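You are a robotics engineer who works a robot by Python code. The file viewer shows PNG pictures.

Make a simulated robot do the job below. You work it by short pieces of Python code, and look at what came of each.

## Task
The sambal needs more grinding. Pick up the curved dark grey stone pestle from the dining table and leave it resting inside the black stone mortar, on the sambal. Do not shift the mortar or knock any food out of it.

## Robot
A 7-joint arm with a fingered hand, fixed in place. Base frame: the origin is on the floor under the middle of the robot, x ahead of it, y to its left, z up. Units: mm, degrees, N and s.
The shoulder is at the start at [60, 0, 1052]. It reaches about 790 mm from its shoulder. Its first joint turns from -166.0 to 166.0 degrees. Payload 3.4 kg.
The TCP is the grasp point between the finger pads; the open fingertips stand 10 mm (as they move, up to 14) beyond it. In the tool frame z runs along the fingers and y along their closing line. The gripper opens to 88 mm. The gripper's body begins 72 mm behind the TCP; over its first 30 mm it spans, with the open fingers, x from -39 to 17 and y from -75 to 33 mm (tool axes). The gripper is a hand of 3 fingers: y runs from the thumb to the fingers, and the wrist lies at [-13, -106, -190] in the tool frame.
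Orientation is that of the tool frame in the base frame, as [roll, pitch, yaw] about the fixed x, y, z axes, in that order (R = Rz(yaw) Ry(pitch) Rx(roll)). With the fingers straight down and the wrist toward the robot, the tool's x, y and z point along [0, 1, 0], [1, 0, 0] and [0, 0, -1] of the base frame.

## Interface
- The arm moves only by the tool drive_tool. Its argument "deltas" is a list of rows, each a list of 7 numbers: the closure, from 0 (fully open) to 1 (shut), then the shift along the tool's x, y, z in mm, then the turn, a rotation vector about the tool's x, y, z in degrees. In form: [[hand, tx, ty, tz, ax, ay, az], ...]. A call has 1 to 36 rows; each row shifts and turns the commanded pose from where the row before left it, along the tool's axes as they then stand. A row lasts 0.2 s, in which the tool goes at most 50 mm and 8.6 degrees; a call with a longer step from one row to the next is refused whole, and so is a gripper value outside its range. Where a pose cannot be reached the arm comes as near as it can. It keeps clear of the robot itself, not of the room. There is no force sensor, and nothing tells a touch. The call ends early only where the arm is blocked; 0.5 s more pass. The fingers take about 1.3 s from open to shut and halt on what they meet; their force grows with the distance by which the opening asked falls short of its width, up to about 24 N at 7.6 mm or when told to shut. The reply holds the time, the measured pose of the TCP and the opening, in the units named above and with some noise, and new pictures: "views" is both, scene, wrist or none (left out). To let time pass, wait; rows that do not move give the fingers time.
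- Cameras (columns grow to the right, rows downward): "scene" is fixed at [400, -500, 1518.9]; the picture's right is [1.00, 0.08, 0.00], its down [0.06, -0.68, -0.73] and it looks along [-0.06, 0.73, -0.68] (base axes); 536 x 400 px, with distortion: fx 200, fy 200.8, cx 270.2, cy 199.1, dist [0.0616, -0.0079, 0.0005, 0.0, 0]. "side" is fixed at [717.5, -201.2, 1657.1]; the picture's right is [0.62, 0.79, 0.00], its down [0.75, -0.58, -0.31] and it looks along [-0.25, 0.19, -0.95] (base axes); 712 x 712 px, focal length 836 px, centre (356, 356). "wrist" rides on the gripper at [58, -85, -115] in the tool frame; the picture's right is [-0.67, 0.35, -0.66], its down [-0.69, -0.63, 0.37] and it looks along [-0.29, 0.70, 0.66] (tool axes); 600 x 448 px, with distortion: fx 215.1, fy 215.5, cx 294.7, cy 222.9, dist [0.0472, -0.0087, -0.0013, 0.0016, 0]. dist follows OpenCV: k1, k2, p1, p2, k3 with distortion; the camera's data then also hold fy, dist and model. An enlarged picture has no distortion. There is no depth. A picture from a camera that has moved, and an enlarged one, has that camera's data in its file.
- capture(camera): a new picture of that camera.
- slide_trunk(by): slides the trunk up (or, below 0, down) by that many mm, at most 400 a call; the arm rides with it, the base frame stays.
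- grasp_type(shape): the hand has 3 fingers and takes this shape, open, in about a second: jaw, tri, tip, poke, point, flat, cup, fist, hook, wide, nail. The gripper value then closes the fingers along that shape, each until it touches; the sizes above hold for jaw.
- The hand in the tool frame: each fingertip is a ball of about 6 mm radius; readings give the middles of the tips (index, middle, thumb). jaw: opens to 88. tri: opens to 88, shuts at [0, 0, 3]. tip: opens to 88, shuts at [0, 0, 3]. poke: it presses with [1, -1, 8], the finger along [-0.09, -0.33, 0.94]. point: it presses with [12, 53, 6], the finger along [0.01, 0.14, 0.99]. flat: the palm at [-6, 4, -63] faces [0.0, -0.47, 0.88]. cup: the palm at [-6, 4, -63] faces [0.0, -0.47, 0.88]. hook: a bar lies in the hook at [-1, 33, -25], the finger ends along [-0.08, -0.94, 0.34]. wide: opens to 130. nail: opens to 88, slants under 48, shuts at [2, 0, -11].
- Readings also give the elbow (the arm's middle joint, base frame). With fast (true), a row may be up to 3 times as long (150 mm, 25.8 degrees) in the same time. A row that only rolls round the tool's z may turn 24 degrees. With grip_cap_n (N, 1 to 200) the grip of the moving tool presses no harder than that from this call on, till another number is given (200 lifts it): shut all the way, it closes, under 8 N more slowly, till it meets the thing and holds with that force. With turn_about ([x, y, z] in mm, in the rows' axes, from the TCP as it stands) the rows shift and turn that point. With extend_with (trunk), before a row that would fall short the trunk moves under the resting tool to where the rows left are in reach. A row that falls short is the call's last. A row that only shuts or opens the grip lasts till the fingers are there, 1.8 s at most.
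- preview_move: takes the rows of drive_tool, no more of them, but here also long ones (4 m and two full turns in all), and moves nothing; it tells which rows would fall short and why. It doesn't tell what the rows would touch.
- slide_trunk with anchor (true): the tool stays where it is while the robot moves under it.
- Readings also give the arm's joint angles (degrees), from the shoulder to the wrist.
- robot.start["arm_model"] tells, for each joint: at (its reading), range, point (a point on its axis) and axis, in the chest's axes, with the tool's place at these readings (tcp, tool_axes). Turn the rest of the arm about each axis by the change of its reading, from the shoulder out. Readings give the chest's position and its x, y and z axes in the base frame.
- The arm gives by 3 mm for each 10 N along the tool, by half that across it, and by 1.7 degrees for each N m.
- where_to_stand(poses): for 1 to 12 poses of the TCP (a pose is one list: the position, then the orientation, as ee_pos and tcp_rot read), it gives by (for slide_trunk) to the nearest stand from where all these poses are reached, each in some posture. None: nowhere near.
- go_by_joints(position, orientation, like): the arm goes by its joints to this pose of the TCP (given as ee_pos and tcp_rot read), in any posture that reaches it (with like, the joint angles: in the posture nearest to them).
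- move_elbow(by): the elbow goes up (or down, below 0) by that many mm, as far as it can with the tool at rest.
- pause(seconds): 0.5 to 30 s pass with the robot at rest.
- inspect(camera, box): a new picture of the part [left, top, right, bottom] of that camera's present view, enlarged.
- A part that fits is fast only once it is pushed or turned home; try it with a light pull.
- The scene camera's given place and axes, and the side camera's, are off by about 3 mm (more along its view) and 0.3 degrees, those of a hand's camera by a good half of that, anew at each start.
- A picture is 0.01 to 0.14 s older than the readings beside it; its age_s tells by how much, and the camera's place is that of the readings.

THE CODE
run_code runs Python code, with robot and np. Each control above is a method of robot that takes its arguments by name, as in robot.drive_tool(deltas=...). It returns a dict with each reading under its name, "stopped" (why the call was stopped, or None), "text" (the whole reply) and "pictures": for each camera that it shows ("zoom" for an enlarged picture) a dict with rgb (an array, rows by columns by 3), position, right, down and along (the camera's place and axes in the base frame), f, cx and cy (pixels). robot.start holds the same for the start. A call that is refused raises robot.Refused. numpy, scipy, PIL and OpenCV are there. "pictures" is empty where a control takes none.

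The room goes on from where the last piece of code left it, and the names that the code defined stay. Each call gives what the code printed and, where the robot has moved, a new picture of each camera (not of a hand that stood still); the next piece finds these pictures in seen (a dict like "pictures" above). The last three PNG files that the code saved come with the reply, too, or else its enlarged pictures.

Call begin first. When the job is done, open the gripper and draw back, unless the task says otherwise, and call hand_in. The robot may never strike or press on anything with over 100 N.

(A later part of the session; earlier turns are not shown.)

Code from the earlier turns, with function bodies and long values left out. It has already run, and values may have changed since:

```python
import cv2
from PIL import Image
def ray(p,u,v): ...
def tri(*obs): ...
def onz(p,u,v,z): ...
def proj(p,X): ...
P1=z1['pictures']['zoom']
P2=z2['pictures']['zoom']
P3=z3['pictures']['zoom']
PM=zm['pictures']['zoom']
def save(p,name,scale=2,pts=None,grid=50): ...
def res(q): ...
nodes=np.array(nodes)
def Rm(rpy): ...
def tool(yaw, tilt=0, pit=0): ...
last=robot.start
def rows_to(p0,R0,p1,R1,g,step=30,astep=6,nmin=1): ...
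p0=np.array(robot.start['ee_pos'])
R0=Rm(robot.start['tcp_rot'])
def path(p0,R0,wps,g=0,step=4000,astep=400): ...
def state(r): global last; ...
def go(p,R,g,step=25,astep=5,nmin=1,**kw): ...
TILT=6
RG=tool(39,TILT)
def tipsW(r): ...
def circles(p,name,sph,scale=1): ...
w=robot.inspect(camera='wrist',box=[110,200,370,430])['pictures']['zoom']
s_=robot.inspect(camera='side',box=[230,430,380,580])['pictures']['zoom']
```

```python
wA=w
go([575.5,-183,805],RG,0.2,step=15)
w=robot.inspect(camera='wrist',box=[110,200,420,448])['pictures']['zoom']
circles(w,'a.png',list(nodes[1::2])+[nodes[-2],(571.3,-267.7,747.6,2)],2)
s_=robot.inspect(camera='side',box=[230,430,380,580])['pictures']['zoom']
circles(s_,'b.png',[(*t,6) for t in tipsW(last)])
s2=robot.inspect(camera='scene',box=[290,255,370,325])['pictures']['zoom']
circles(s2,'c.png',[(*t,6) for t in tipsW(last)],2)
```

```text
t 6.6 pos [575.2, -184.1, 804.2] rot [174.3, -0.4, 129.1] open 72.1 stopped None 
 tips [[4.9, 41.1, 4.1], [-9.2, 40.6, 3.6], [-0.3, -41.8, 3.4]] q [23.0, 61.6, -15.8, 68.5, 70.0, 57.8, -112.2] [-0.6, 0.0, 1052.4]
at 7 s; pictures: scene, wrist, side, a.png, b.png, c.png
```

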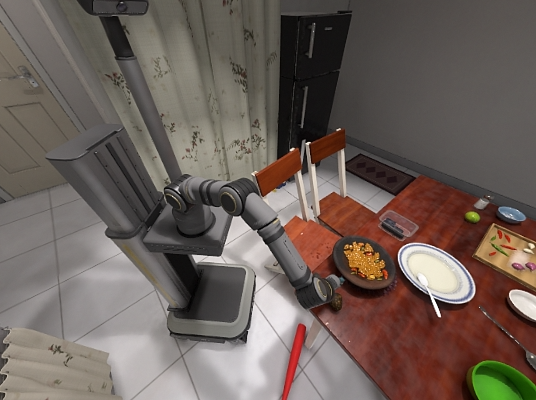

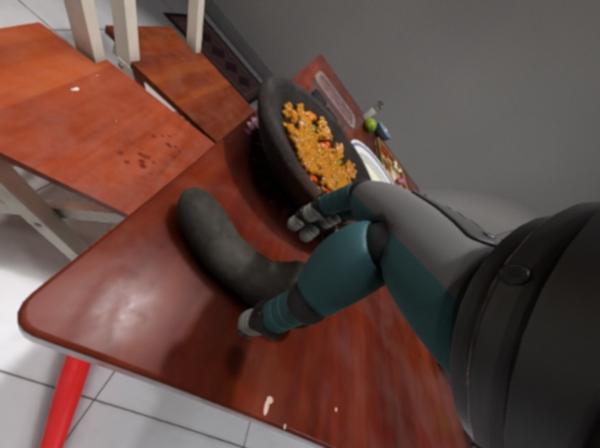

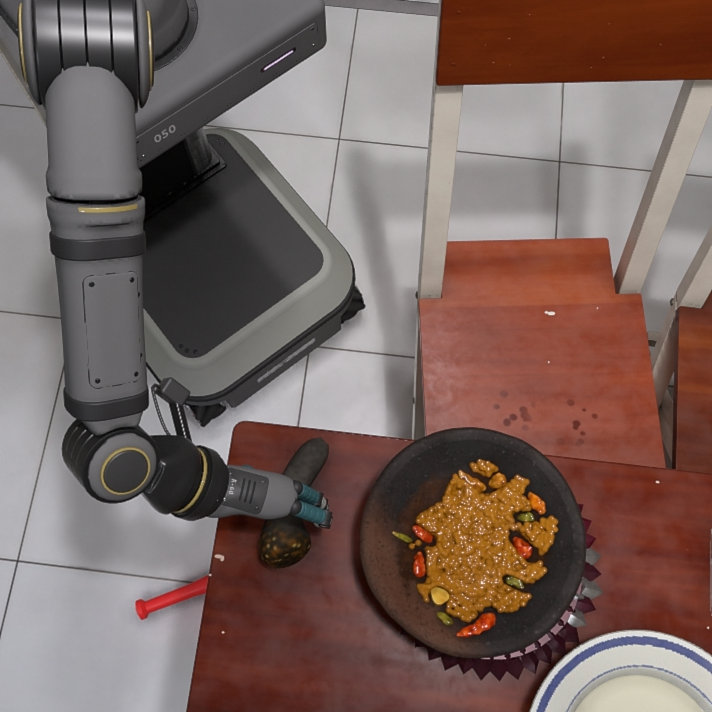

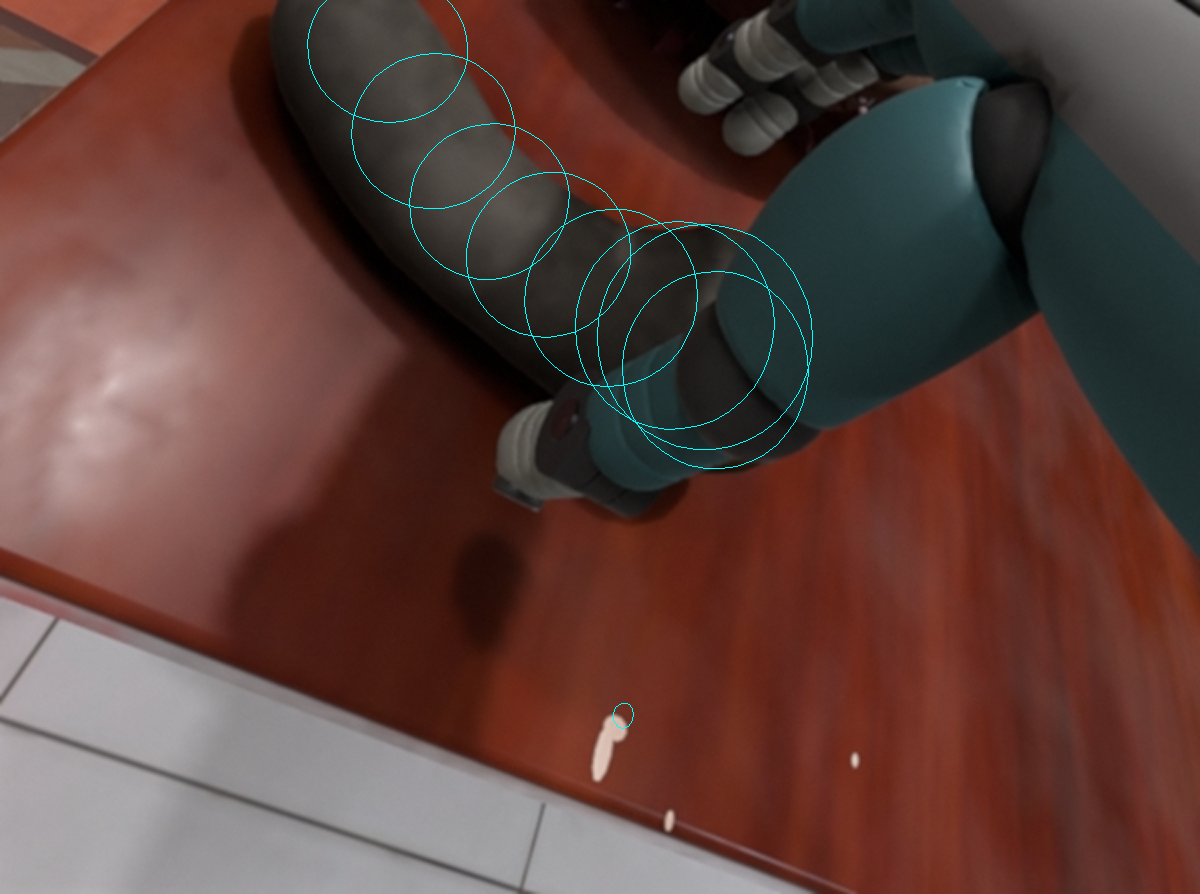

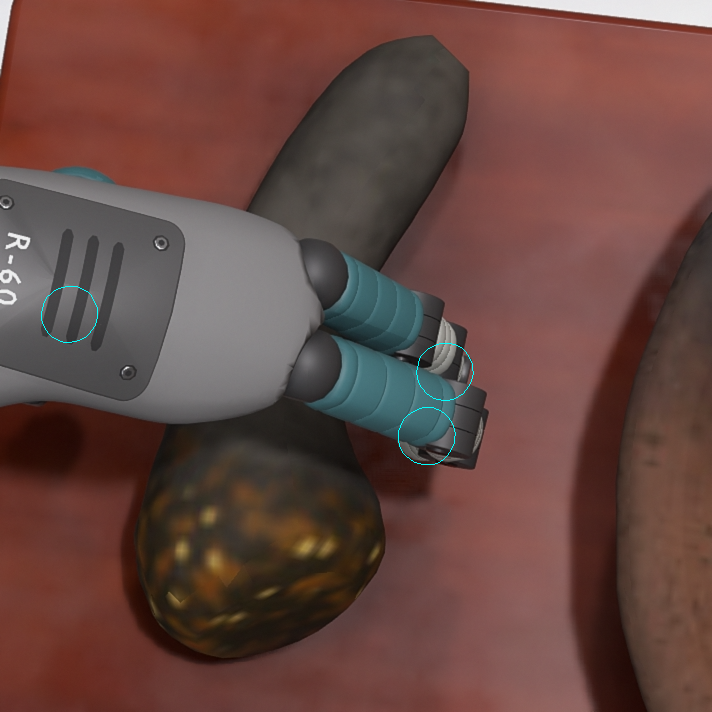

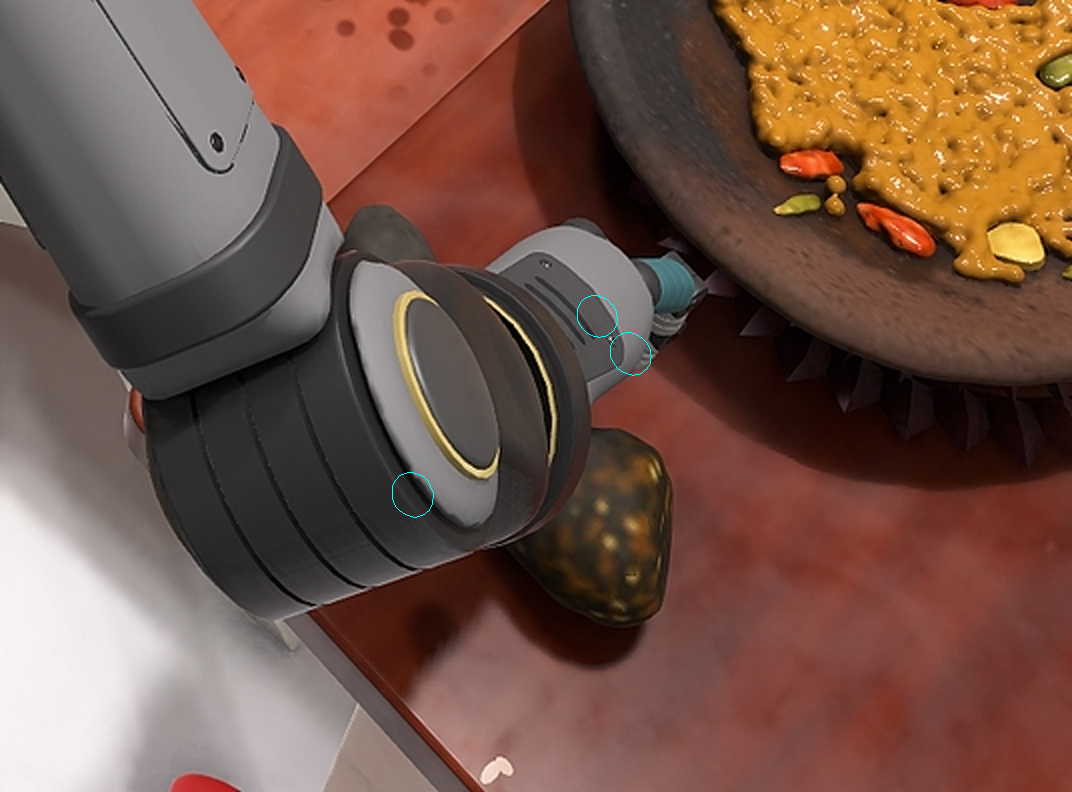

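```python
print(tri((wA,266,395.5),(w,307,363.5)),tri((wA,387,409),(w,427,379.5)))
print(tri((wA,266,395.5),(w,307,363.5),(s2,251.5,383),(P1,7,585)))
go([574.5,-182.5,767.5],RG,0.2,step=8)
w=robot.inspect(camera='wrist',box=[150,150,400,380])['pictures']['zoom']
circles(w,'a.png',[(*t,6) for t in tipsW(last)],2)
s_=robot.inspect(camera='side',box=[230,430,380,580])['pictures']['zoom']
circles(s_,'b.png',[(*t,6) for t in tipsW(last)])
```

```text
(array([ 568.9, -268.2,  747.5]), [0.3, 0.3]) (array([ 628.6, -309.7,  749.6]), [0.3, 0.3])
(array([ 571. , -268. ,  746.4]), [1.3, 1.7, 2.7, 0.5])
t 8.0 pos [574.3, -182.7, 767.7] rot [174.1, 0.3, 129.1] open 72.1 stopped None 
 tips [[4.9, 41.1, 4.1], [-9.2, 40.6, 3.6], [-0.3, -41.8, 3.4]] q [24.2, 66.3, -13.8, 66.8, 71.7, 55.0, -115.8] [-0.5, -0.1, 1052.4]
at 8 s; pictures: scene, wrist, side, a.png, b.png
```

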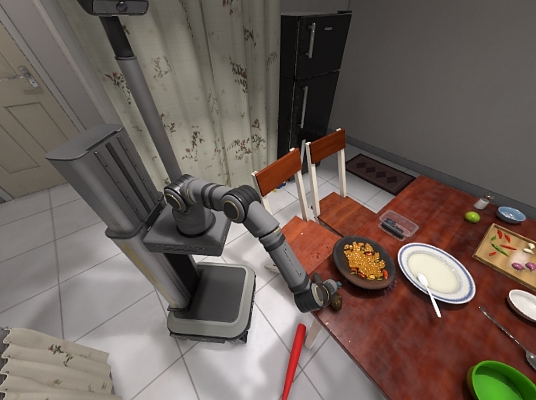

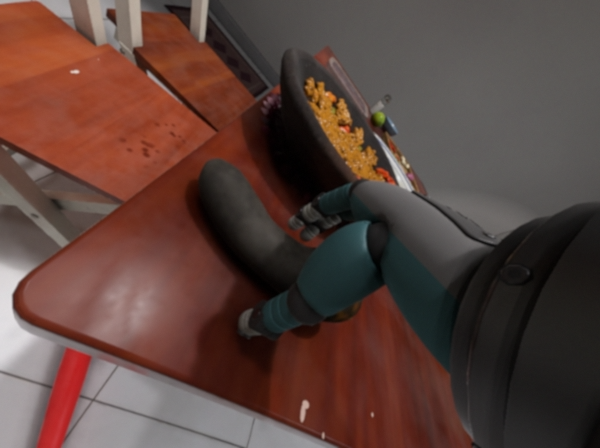

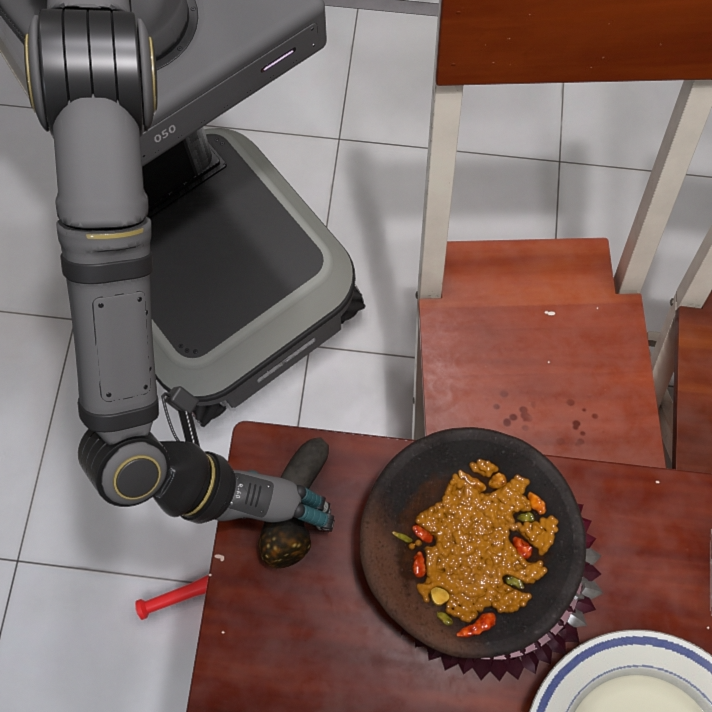

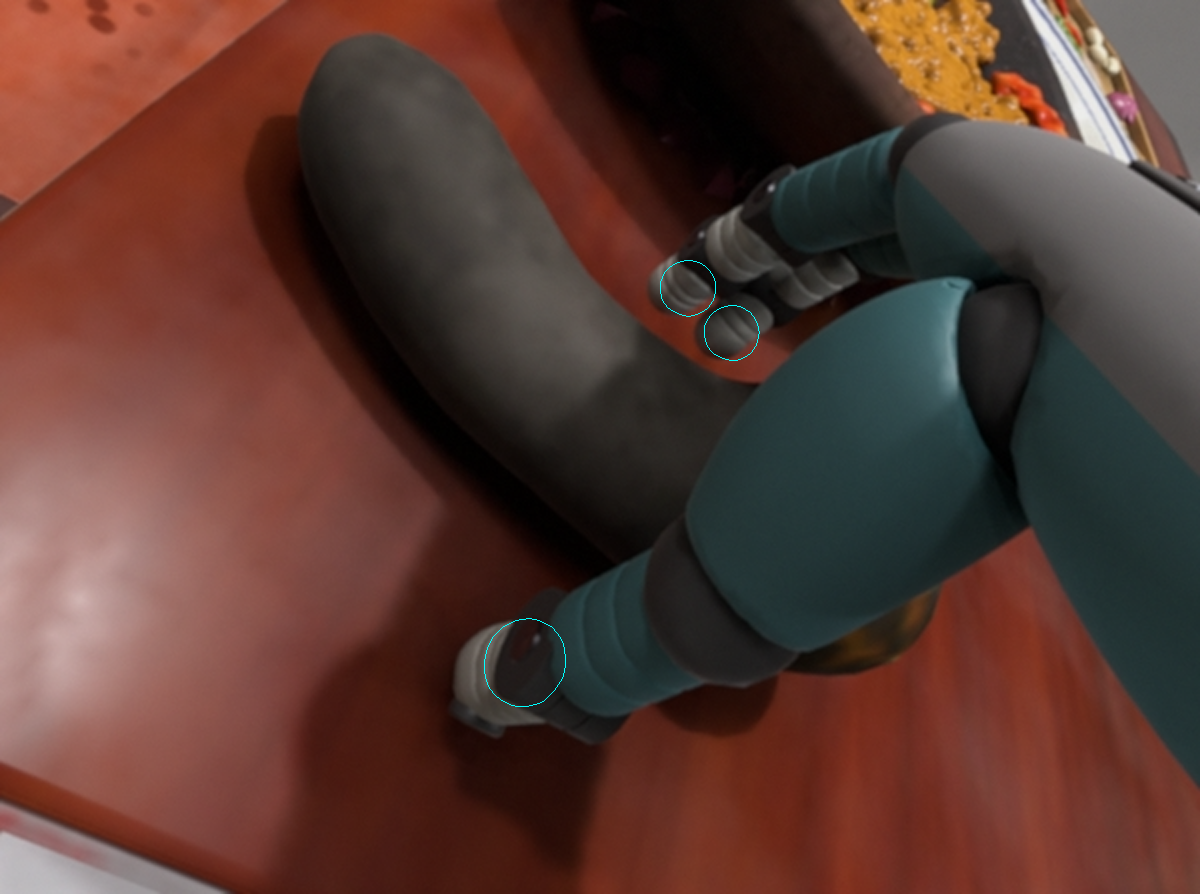

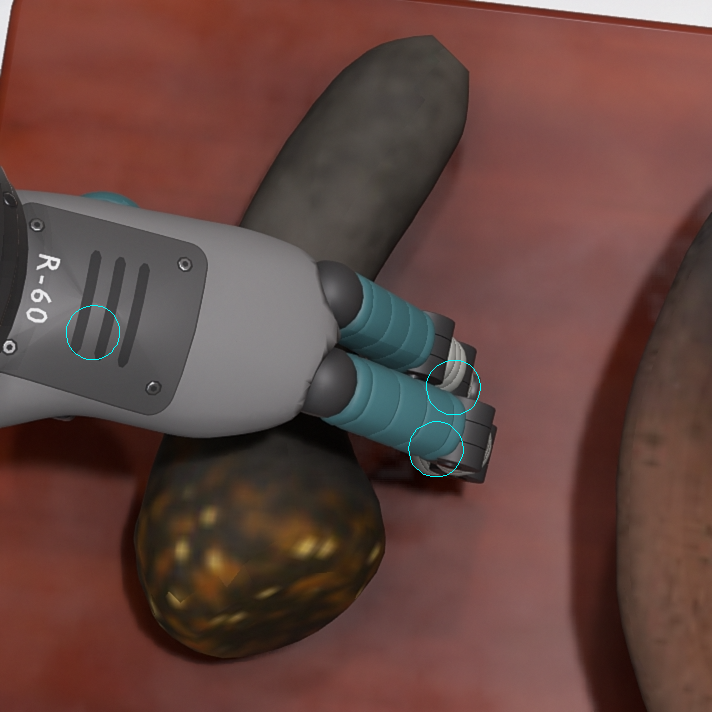

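```python
go([574.5,-182.5,765.5],RG,0.2,step=8)
state(robot.drive_tool(deltas=[[g,0,0,0,0,0,0] for g in (0.3,0.38,0.45,0.5,0.55,0.6,0.65,0.7,0.8,1,1,1)]))
w=robot.inspect(camera='wrist',box=[150,150,400,380])['pictures']['zoom']
circles(w,'a.png',[(*t,6) for t in tipsW(last)],2)
s_=robot.inspect(camera='side',box=[230,430,380,580])['pictures']['zoom']
circles(s_,'b.png',[(*t,6) for t in tipsW(last)])
wG=w;lastG=last;sG=s_
```

```text
t 8.6 pos [575.0, -181.6, 765.1] rot [173.9, -0.1, 129.1] open 72.1 stopped None 
 tips [[4.9, 41.1, 4.1], [-9.2, 40.6, 3.6], [-0.3, -41.8, 3.4]] q [24.4, 67.0, -13.6, 66.2, 71.7, 55.3, -115.7] [-0.5, -0.1, 1052.4]
t 13.0 pos [574.5, -182.9, 765.9] rot [173.9, -0.2, 129.1] open 27.3 stopped None 
 tips [[5.4, 20.2, 2.6], [-9.2, 22.3, 3.0], [-0.5, -19.3, 1.3]] q [24.5, 66.8, -13.6, 66.5, 71.7, 55.3, -115.8] [-0.3, -0.1, 1052.4]
at 13 s; pictures: scene, wrist, side, a.png, b.png
```

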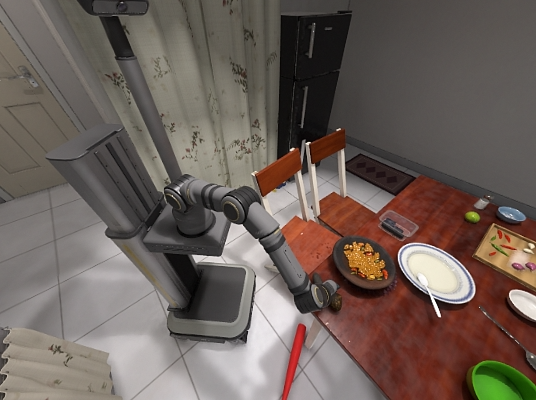

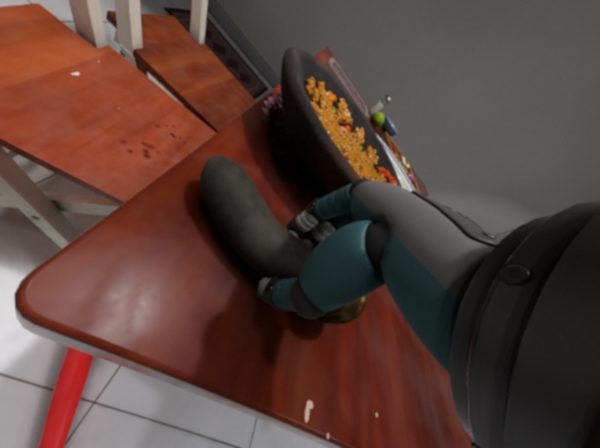

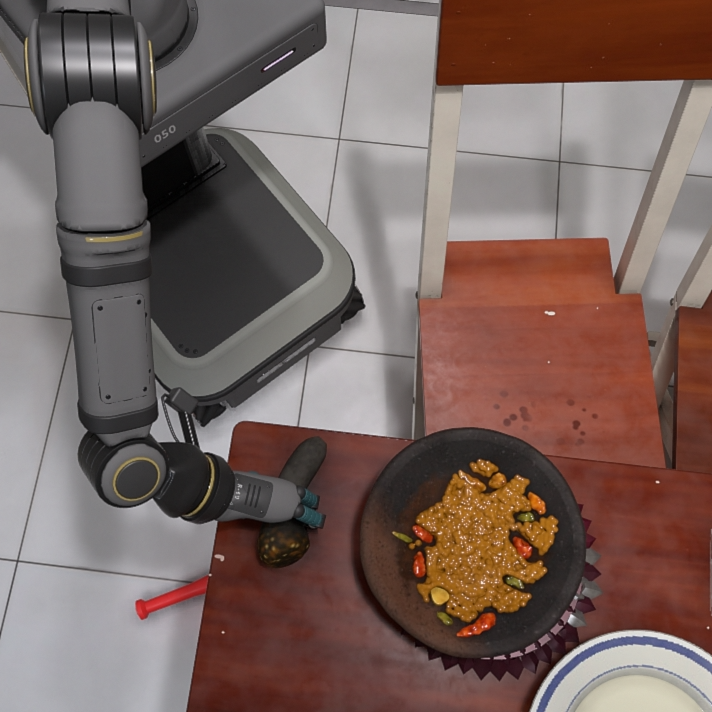

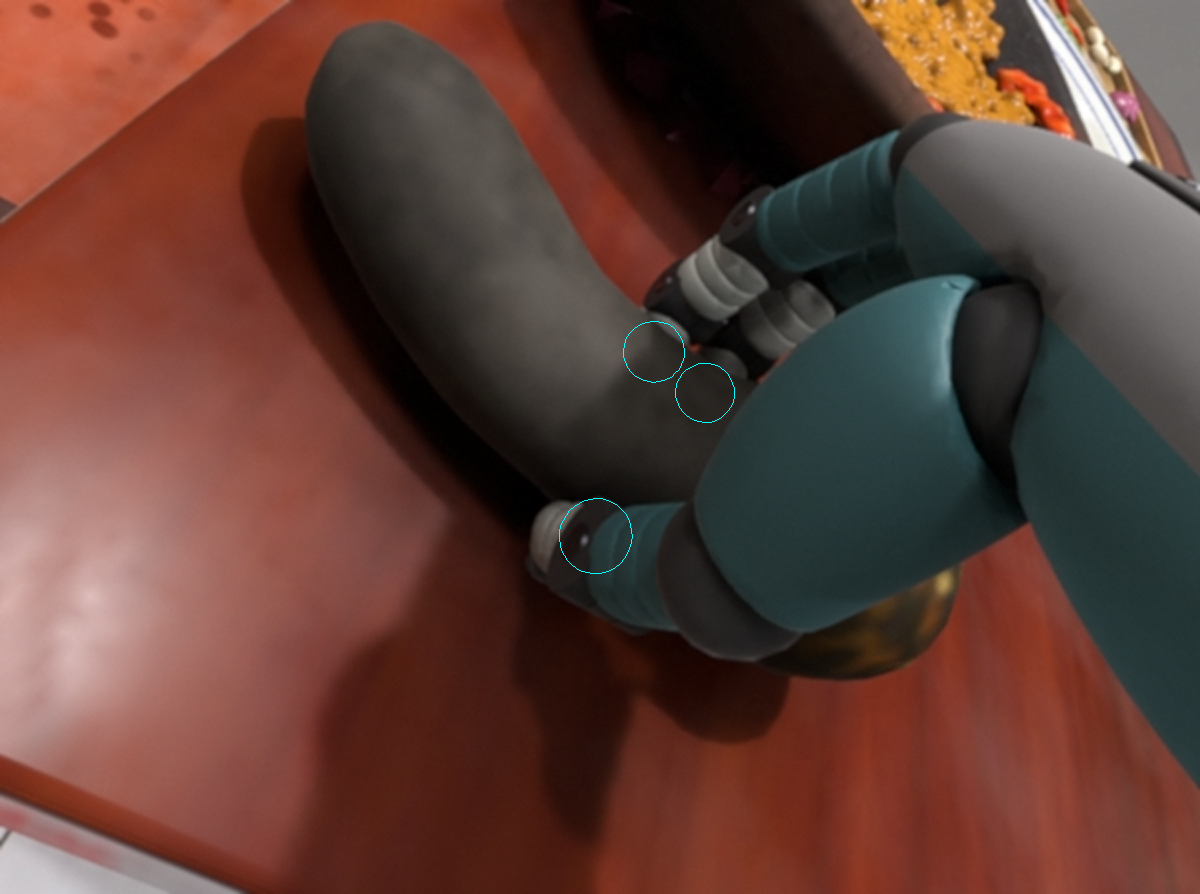

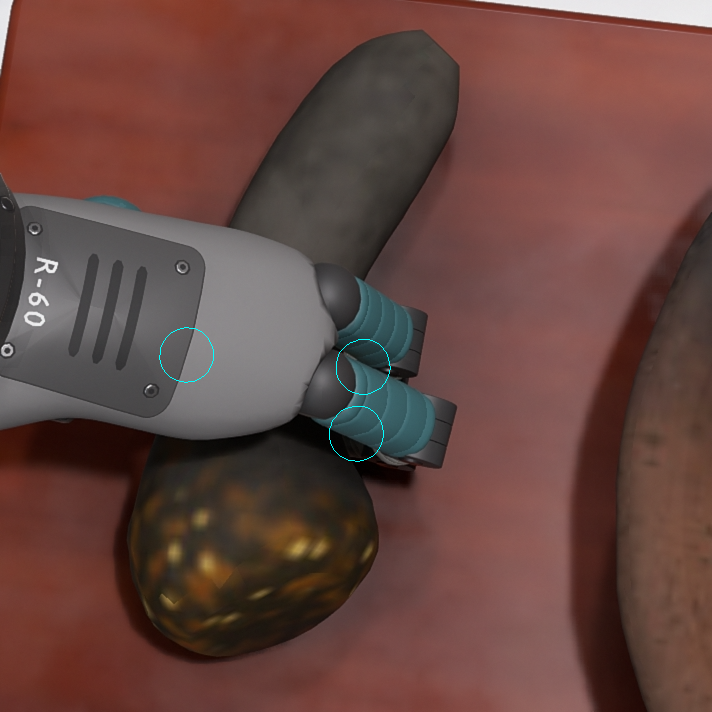

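```python
go([574.5,-182.7,782],RG,1,step=3)
state(robot.pause(seconds=1))
w=robot.inspect(camera='wrist',box=[150,150,400,380])['pictures']['zoom']
circles(w,'a.png',[(*t,6) for t in tipsW(last)],2)
s_=robot.inspect(camera='side',box=[230,430,380,580])['pictures']['zoom']
circles(s_,'b.png',[(*t,6) for t in tipsW(last)])
```

```text
t 15.1 pos [573.7, -183.2, 783.2] rot [173.9, -0.2, 129.1] open 27.0 stopped None 
 tips [[5.4, 20.2, 2.6], [-9.2, 22.3, 3.0], [0.6, -19.4, 1.4]] q [24.1, 64.3, -14.0, 67.7, 70.8, 56.1, -114.5] [-0.3, -0.2, 1052.4]
t 16.1 pos [573.8, -183.2, 783.1] rot [173.9, -0.2, 129.1] open 27.0 stopped None 
 tips [[5.4, 20.2, 2.6], [-9.2, 22.3, 3.0], [0.6, -19.4, 1.4]] q [24.1, 64.3, -14.0, 67.7, 70.8, 56.1, -114.5] [-0.3, -0.1, 1052.4]
at 16 s; pictures: scene, wrist, side, a.png, b.png
```

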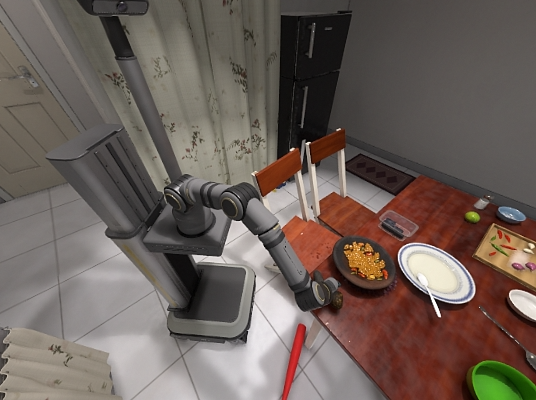

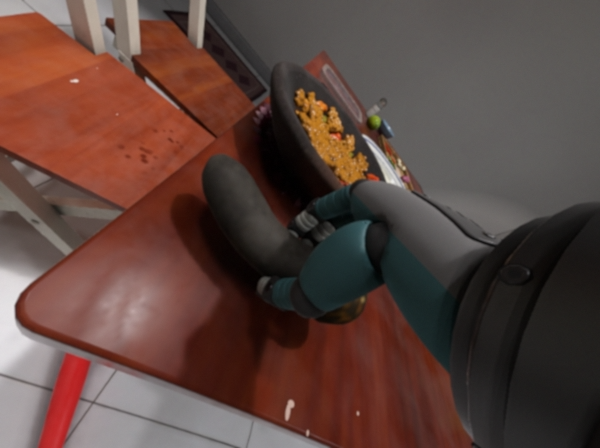

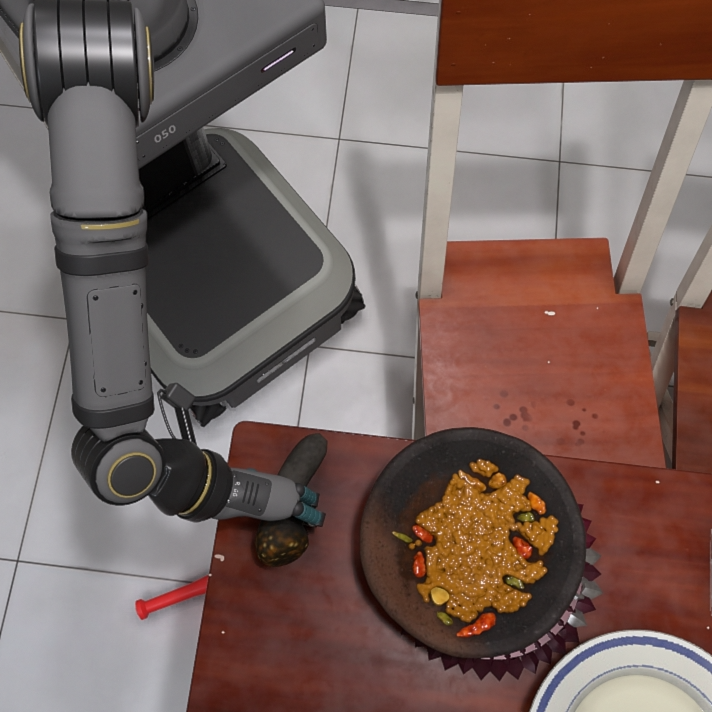

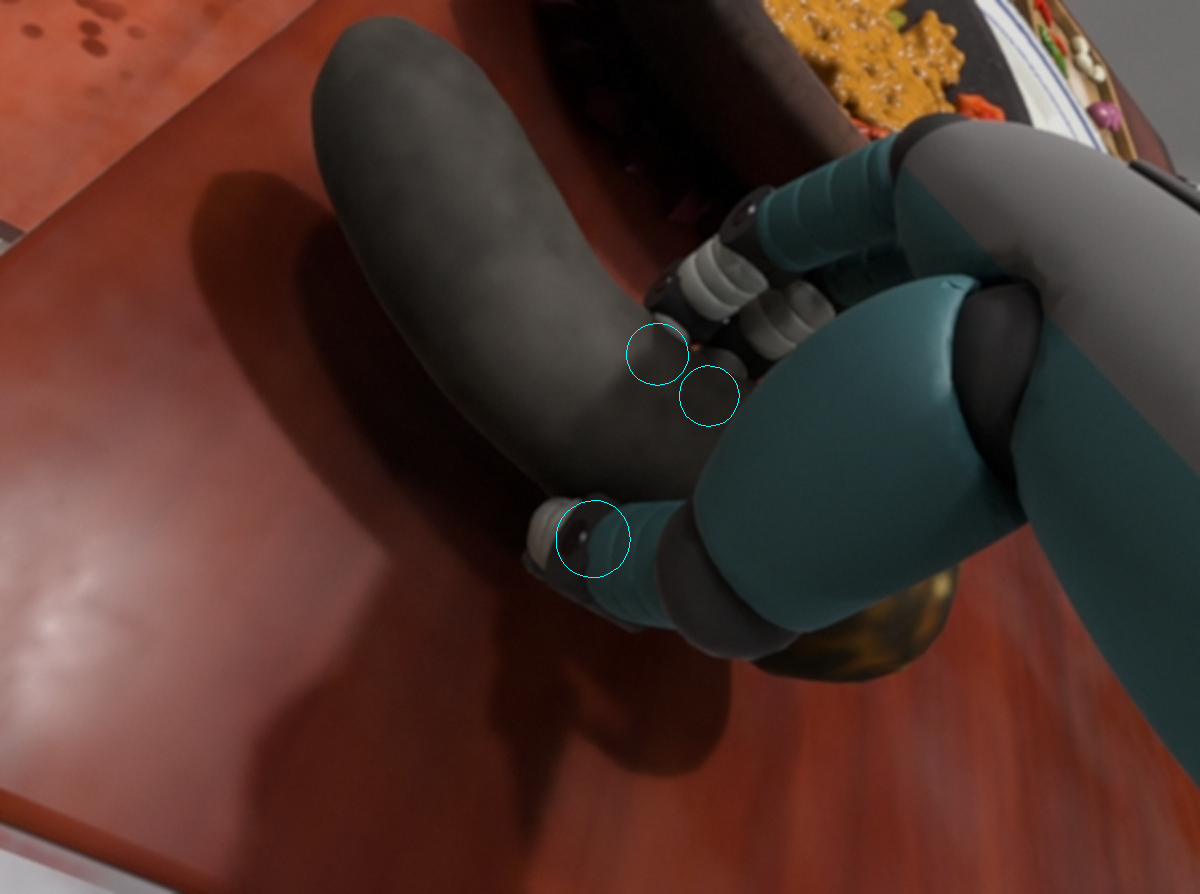

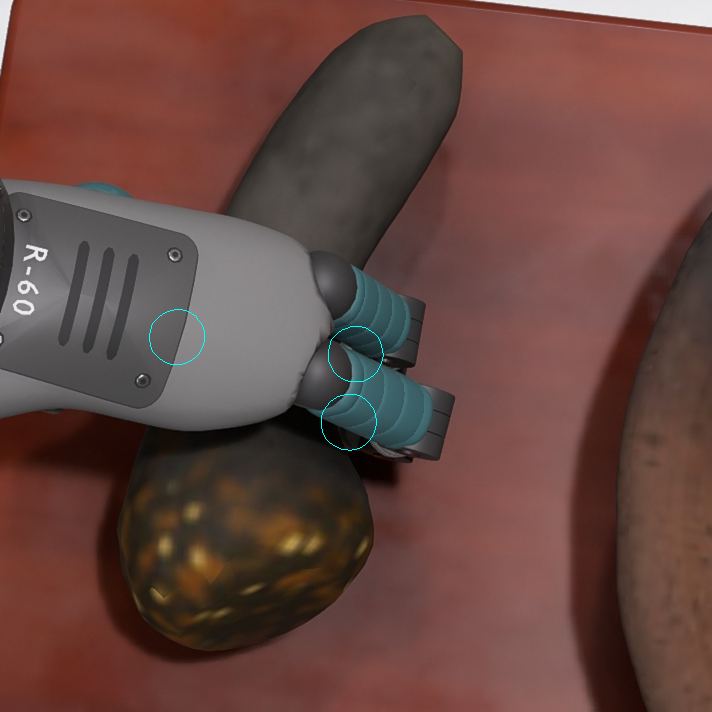

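```python
def sample(p,X):
    uv=proj(p,X.reshape(-1,3)).reshape(*X.shape[:2],2).astype(np.float32)
    return cv2.remap(np.ascontiguousarray(p['rgb']),uv[...,0],uv[...,1],cv2.INTER_LINEAR).astype(np.float32)
xs=np.arange(610,830,0.5);ys=np.arange(-166,54,0.5);XX,YY=np.meshgrid(xs,ys)
zsw=np.arange(776,816,1.0);S=[]
for z in zsw:
    X=np.stack([XX,YY,z+0*XX],-1)
    a=np.minimum(sample(P3,X)[...,0],255);b=sample(PM,X)[...,0]
    a=cv2.GaussianBlur(a,(0,0),1.5);b=cv2.GaussianBlur(b,(0,0),1.5)
    a-=cv2.GaussianBlur(a,(0,0),8);b-=cv2.GaussianBlur(b,(0,0),8)
    G=lambda t:cv2.GaussianBlur(t,(0,0),14)
    S.append(G(a*b)/np.sqrt(G(a*a)*G(b*b)+1e-6))
S=np.array(S);Z=zsw[S.argmax(0)];Q=S.max(0)
print('x',xs[80:380:30])
for j in range(380,50,-25): print(ys[j],[f'{Z[j,i]:.0f}({Q[j,i]:.1f})' for i in range(80,380,30)])
loc=Rm(lastG['tcp_rot']).inv().apply(nodes[:,:3]+[-2,-1,-2.5]-lastG['ee_pos'])
print(loc.round(1))
TP=np.array([713,-66,812.]);RP=tool(10,TILT)
sp=np.c_[TP+RP.apply(loc),nodes[:,3]]
circles(P3,'a.png',list(sp[1::2])+[sp[-2]]+[(*(TP+RP.apply(t)),6) for t in last['fingertips']])
print(robot.preview_move(deltas=path(last['ee_pos'],Rm(last['tcp_rot']),[([574,-183,870],RG),([*TP[:2],870],RP),([*TP[:2],800],RP)],g=1))['text'])
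```

```text
x [650. 665. 680. 695. 710. 725. 740. 755. 770. 785.]
24.0 ['800(0.7)', '805(0.7)', '806(0.7)', '807(0.6)', '808(0.6)', '804(0.6)', '807(0.7)', '810(0.6)', '812(0.6)', '813(0.6)']
11.5 ['809(0.5)', '808(0.7)', '807(0.7)', '806(0.6)', '807(0.6)', '803(0.5)', '804(0.5)', '810(0.5)', '810(0.7)', '810(0.8)']
-1.0 ['807(0.6)', '807(0.6)', '807(0.6)', '806(0.6)', '804(0.5)', '801(0.5)', '802(0.4)', '804(0.4)', '809(0.7)', '809(0.8)']
-13.5 ['801(0.5)', '801(0.6)', '796(0.7)', '798(0.6)', '800(0.5)', '799(0.6)', '796(0.5)', '793(0.6)', '801(0.5)', '809(0.5)']
-26.0 ['802(0.6)', '801(0.6)', '800(0.6)', '799(0.5)', '797(0.4)', '797(0.6)', '795(0.7)', '795(0.6)', '800(0.6)', '812(0.6)']
-38.5 ['803(0.8)', '802(0.8)', '801(0.7)', '800(0.5)', '797(0.5)', '797(0.5)', '796(0.5)', '797(0.4)', '797(0.4)', '813(0.6)']
-51.0 ['801(0.8)', '800(0.9)', '799(0.8)', '798(0.5)', '797(0.5)', '796(0.4)', '796(0.4)', '798(0.5)', '798(0.5)', '793(0.5)']
-63.5 ['800(0.8)', '800(0.9)', '799(0.7)', '797(0.6)', '797(0.7)', '797(0.6)', '795(0.4)', '797(0.5)', '798(0.5)', '794(0.2)']
-76.0 ['801(0.8)', '801(0.9)', '799(0.6)', '794(0.7)', '796(0.6)', '797(0.5)', '797(0.4)', '798(0.4)', '801(0.6)', '802(0.7)']
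-88.5 ['801(0.8)', '800(0.8)', '796(0.7)', '794(0.6)', '798(0.7)', '797(0.6)', '798(0.4)', '800(0.4)', '804(0.7)', '804(0.7)']
-101.0 ['802(0.5)', '798(0.8)', '797(0.7)', '797(0.6)', '797(0.8)', '798(0.7)', '796(0.6)', '801(0.5)', '808(0.5)', '810(0.6)']
-113.5 ['805(0.4)', '802(0.7)', '799(0.8)', '798(0.6)', '798(0.8)', '800(0.8)', '802(0.6)', '802(0.7)', '810(0.5)', '814(0.7)']
-126.0 ['810(0.6)', '803(0.7)', '800(0.7)', '800(0.8)', '800(0.9)', '802(0.8)', '803(0.8)', '803(0.8)', '804(0.5)', '815(0.8)']
-138.5 ['811(0.6)', '808(0.7)', '805(0.5)', '802(0.7)', '801(0.7)', '802(0.8)', '803(0.7)', '805(0.8)', '806(0.7)', '815(0.6)']
[[ 68.5  15.2  -4.8]
 [ 60.7  11.8   0.9]
 [ 51.7   7.8   2.4]
 [ 42.5   4.6   1.5]
 [ 33.3   1.7   0.7]
 [ 24.5  -0.1  -0. ]
 [ 16.1  -1.1   0.3]
 [  7.6  -1.1  -1.2]
 [ -0.7  -1.1  -1.7]
 [ -9.   -0.5  -3.7]
 [-16.8   1.2  -5.1]
 [-24.6   3.2  -6.4]
 [-32.2   5.5  -7.7]
 [-40.3   2.6  -4.5]]
every row is in reach
fingertips at the last pose, as now bent (base frame): [[733.0, -57.0, 798.0], [738.0, -71.0, 799.0], [696.0, -68.0, 795.0]]
at 16 s; pictures: scene, wrist, side, a.png
```

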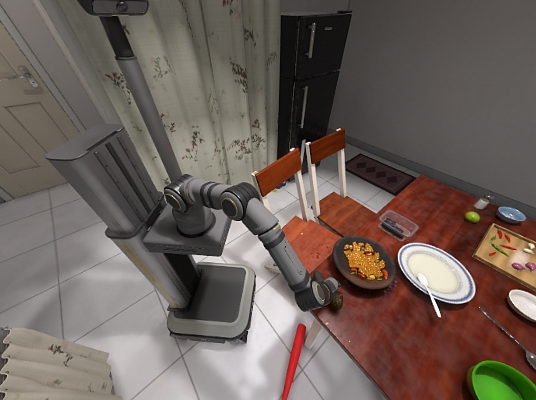

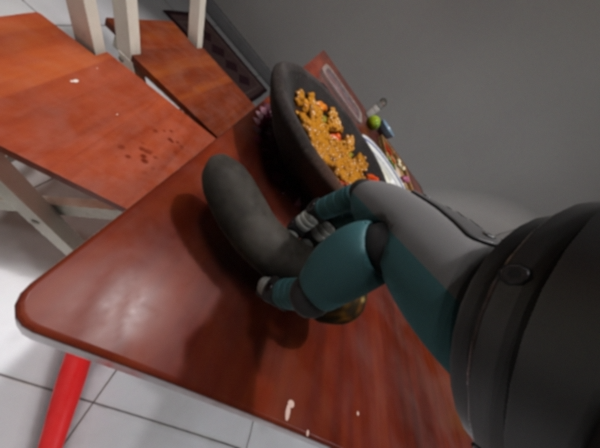

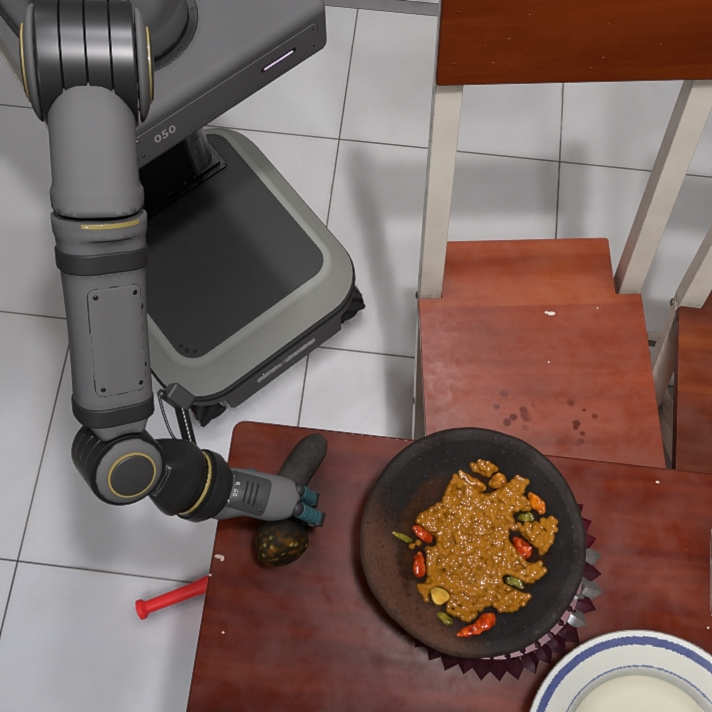

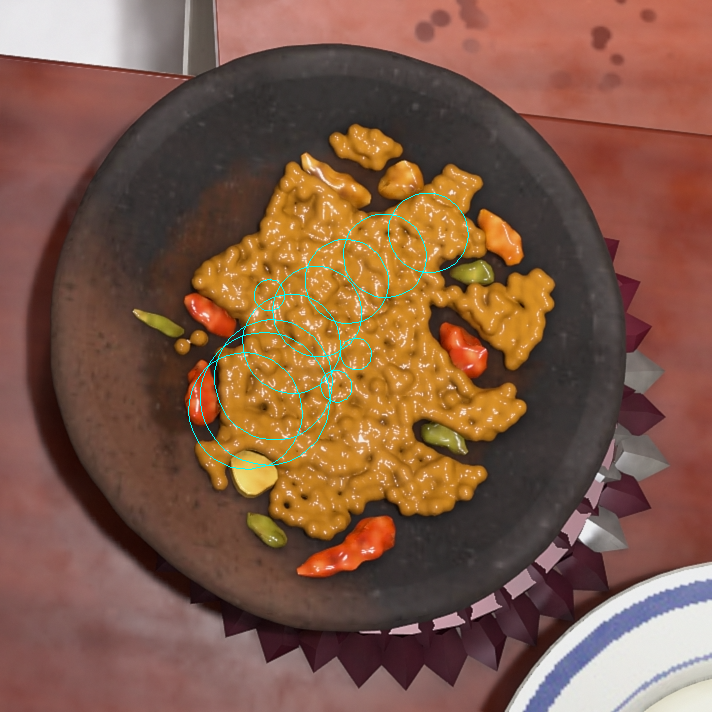

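```python
go([574,-183,865],RG,1,step=10)
RP=tool(10,TILT)
go([714,-63,865],RP,1,step=10,astep=2)
w=robot.inspect(camera='wrist',box=[150,150,400,380])['pictures']['zoom']
circles(w,'a.png',[(*t,6) for t in tipsW(last)],2)
s_=robot.inspect(camera='side',box=[340,410,620,690])['pictures']['zoom']
sp=np.c_[last['ee_pos']+Rm(last['tcp_rot']).apply(loc),nodes[:,3]]
circles(s_,'b.png',list(sp[1::2])+[sp[-2]])
s2=robot.inspect(camera='scene',box=[325,225,405,300])['pictures']['zoom']
circles(s2,'c.png',list(sp[1::2])+[sp[-2]],2)
```

```text
t 18.5 pos [573.9, -181.9, 863.2] rot [174.2, 0.2, 128.6] open 27.0 stopped None 
 tips [[5.4, 20.2, 2.6], [-9.2, 22.3, 3.0], [0.6, -19.4, 1.4]] q [21.2, 52.7, -17.7, 72.3, 67.0, 60.2, -107.3] [0.4, 0.8, 1049.6]
t 22.9 pos [715.4, -62.8, 865.3] rot [173.8, -0.1, 99.9] open 25.9 stopped None 
 tips [[4.5, 20.2, 3.0], [-7.7, 22.0, 2.8], [1.2, -17.4, 1.7]] q [-1.7, 64.0, -25.4, 53.4, 63.1, 33.9, -56.3] [0.7, 1.2, 1049.6]
at 23 s; pictures: scene, wrist, side, a.png, b.png, c.png
```

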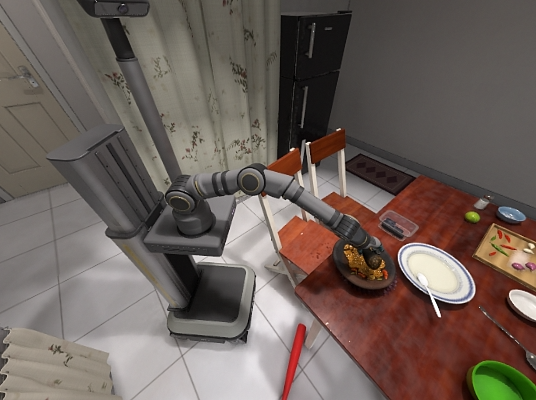

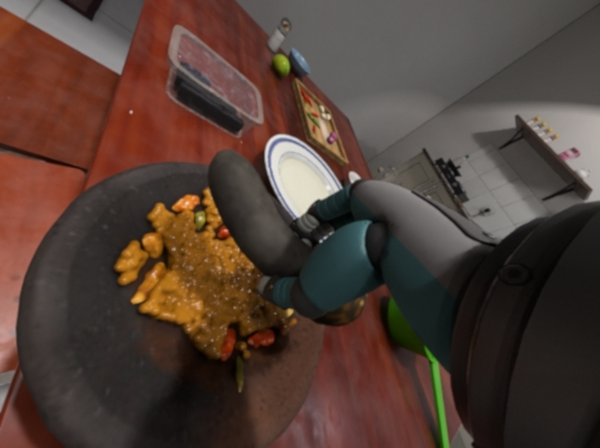

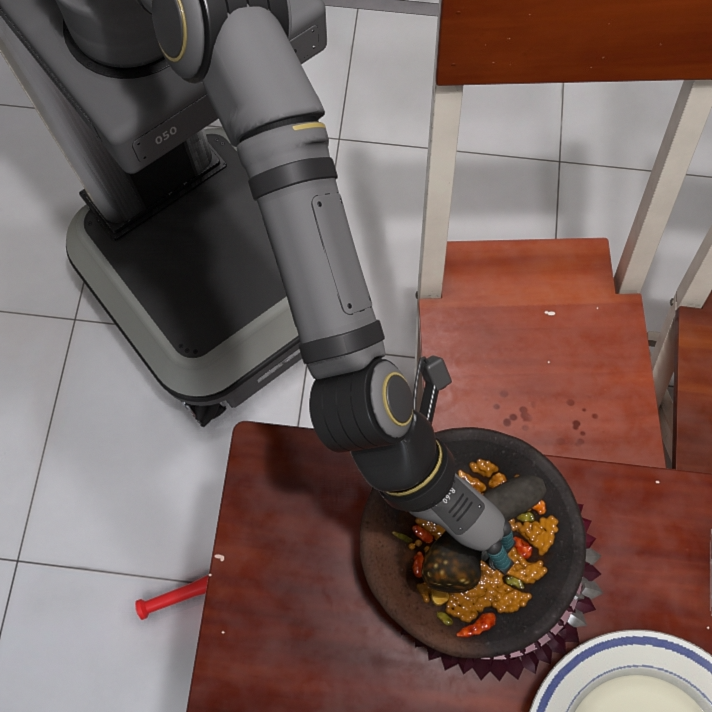

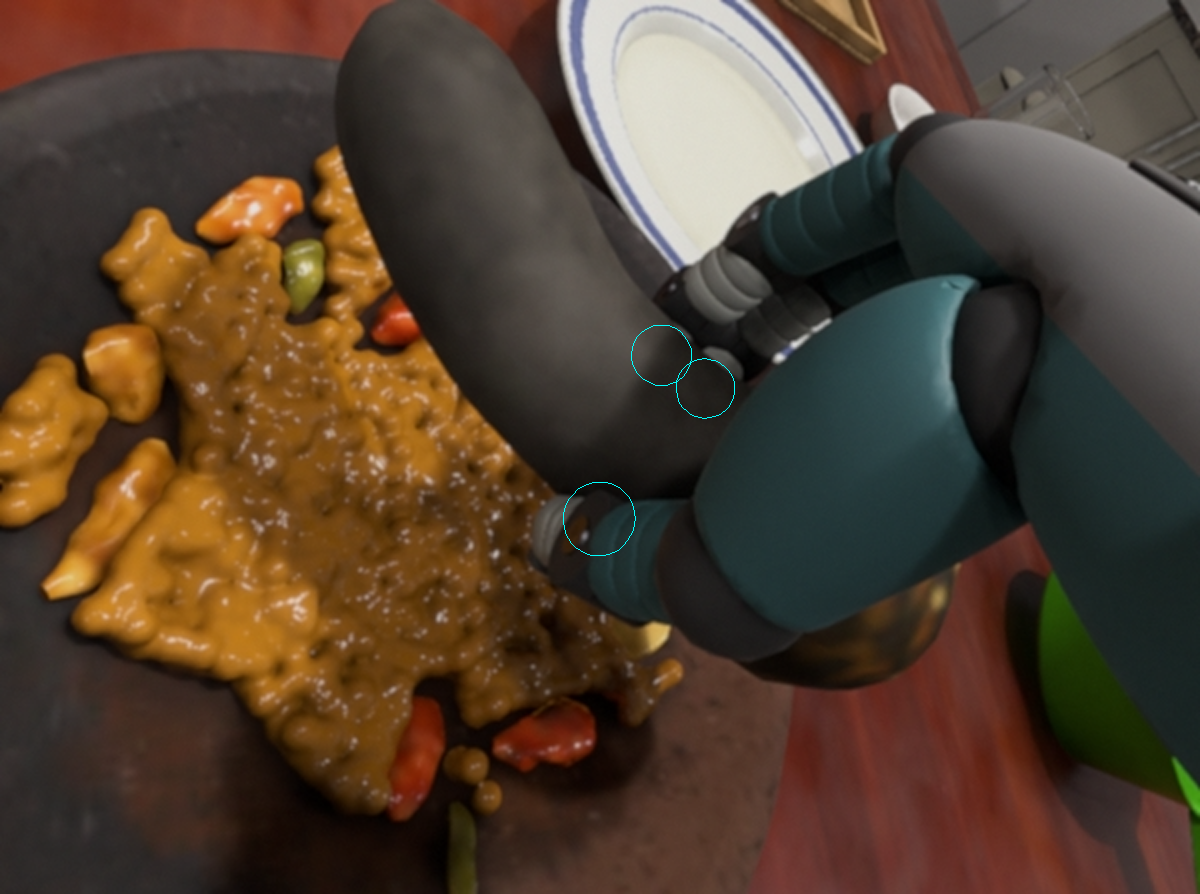

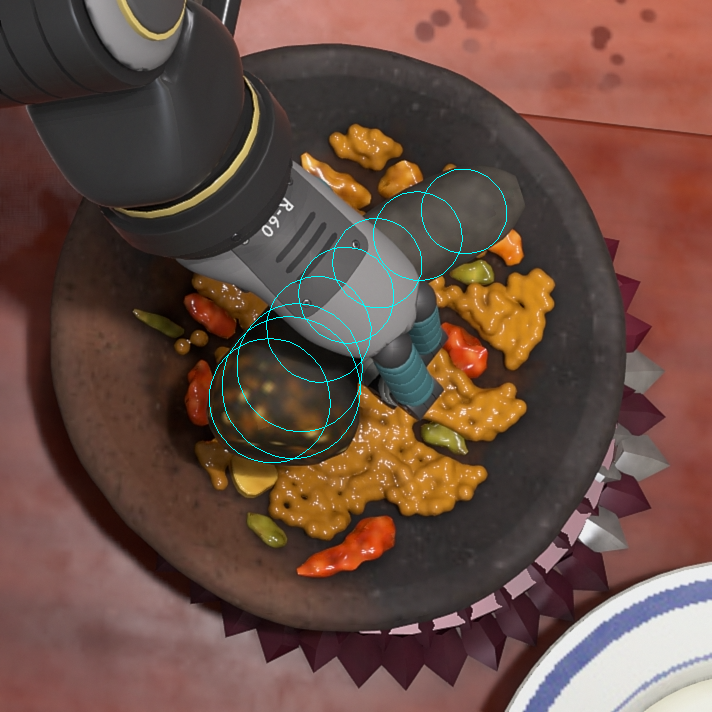

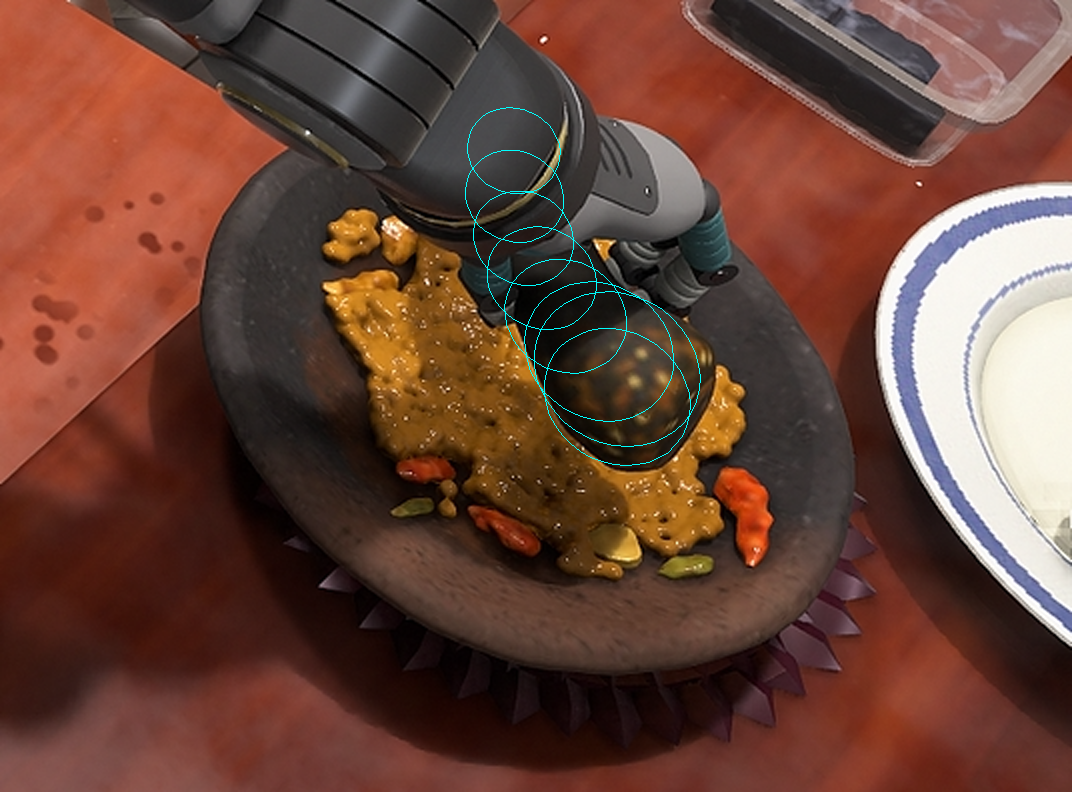

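```python
def look(tag=''):
    w=robot.inspect(camera='wrist',box=[130,130,400,380])['pictures']['zoom']
    s_=robot.inspect(camera='side',box=[340,410,620,690])['pictures']['zoom']
    s2=robot.inspect(camera='scene',box=[325,225,405,300])['pictures']['zoom']
    save(w,'a.png',2);save(s_,'b.png',1);save(s2,'c.png',2)
    return w,s_,s2
go([713.5,-62.5,835],RP,1,step=6)
go([713.5,-62.5,821],RP,1,step=3)
L0=look()
```

```text
t 24.6 pos [712.8, -62.0, 835.2] rot [173.9, -0.1, 100.0] open 25.2 stopped None 
 tips [[4.3, 20.0, 2.8], [-8.6, 21.2, 3.2], [0.3, -18.2, 1.4]] q [-0.5, 66.6, -22.7, 53.6, 64.7, 31.0, -59.6] [0.7, 1.2, 1049.6]
t 25.9 pos [713.9, -62.6, 821.5] rot [173.9, -0.1, 100.0] open 25.2 stopped None 
 tips [[4.3, 20.0, 2.8], [-8.6, 21.2, 3.2], [0.3, -18.2, 1.4]] q [-1.0, 68.9, -24.3, 52.5, 68.0, 31.0, -61.3] [0.3, 0.2, 1049.3]
at 26 s; pictures: scene, wrist, side, a.png, b.png, c.png
```

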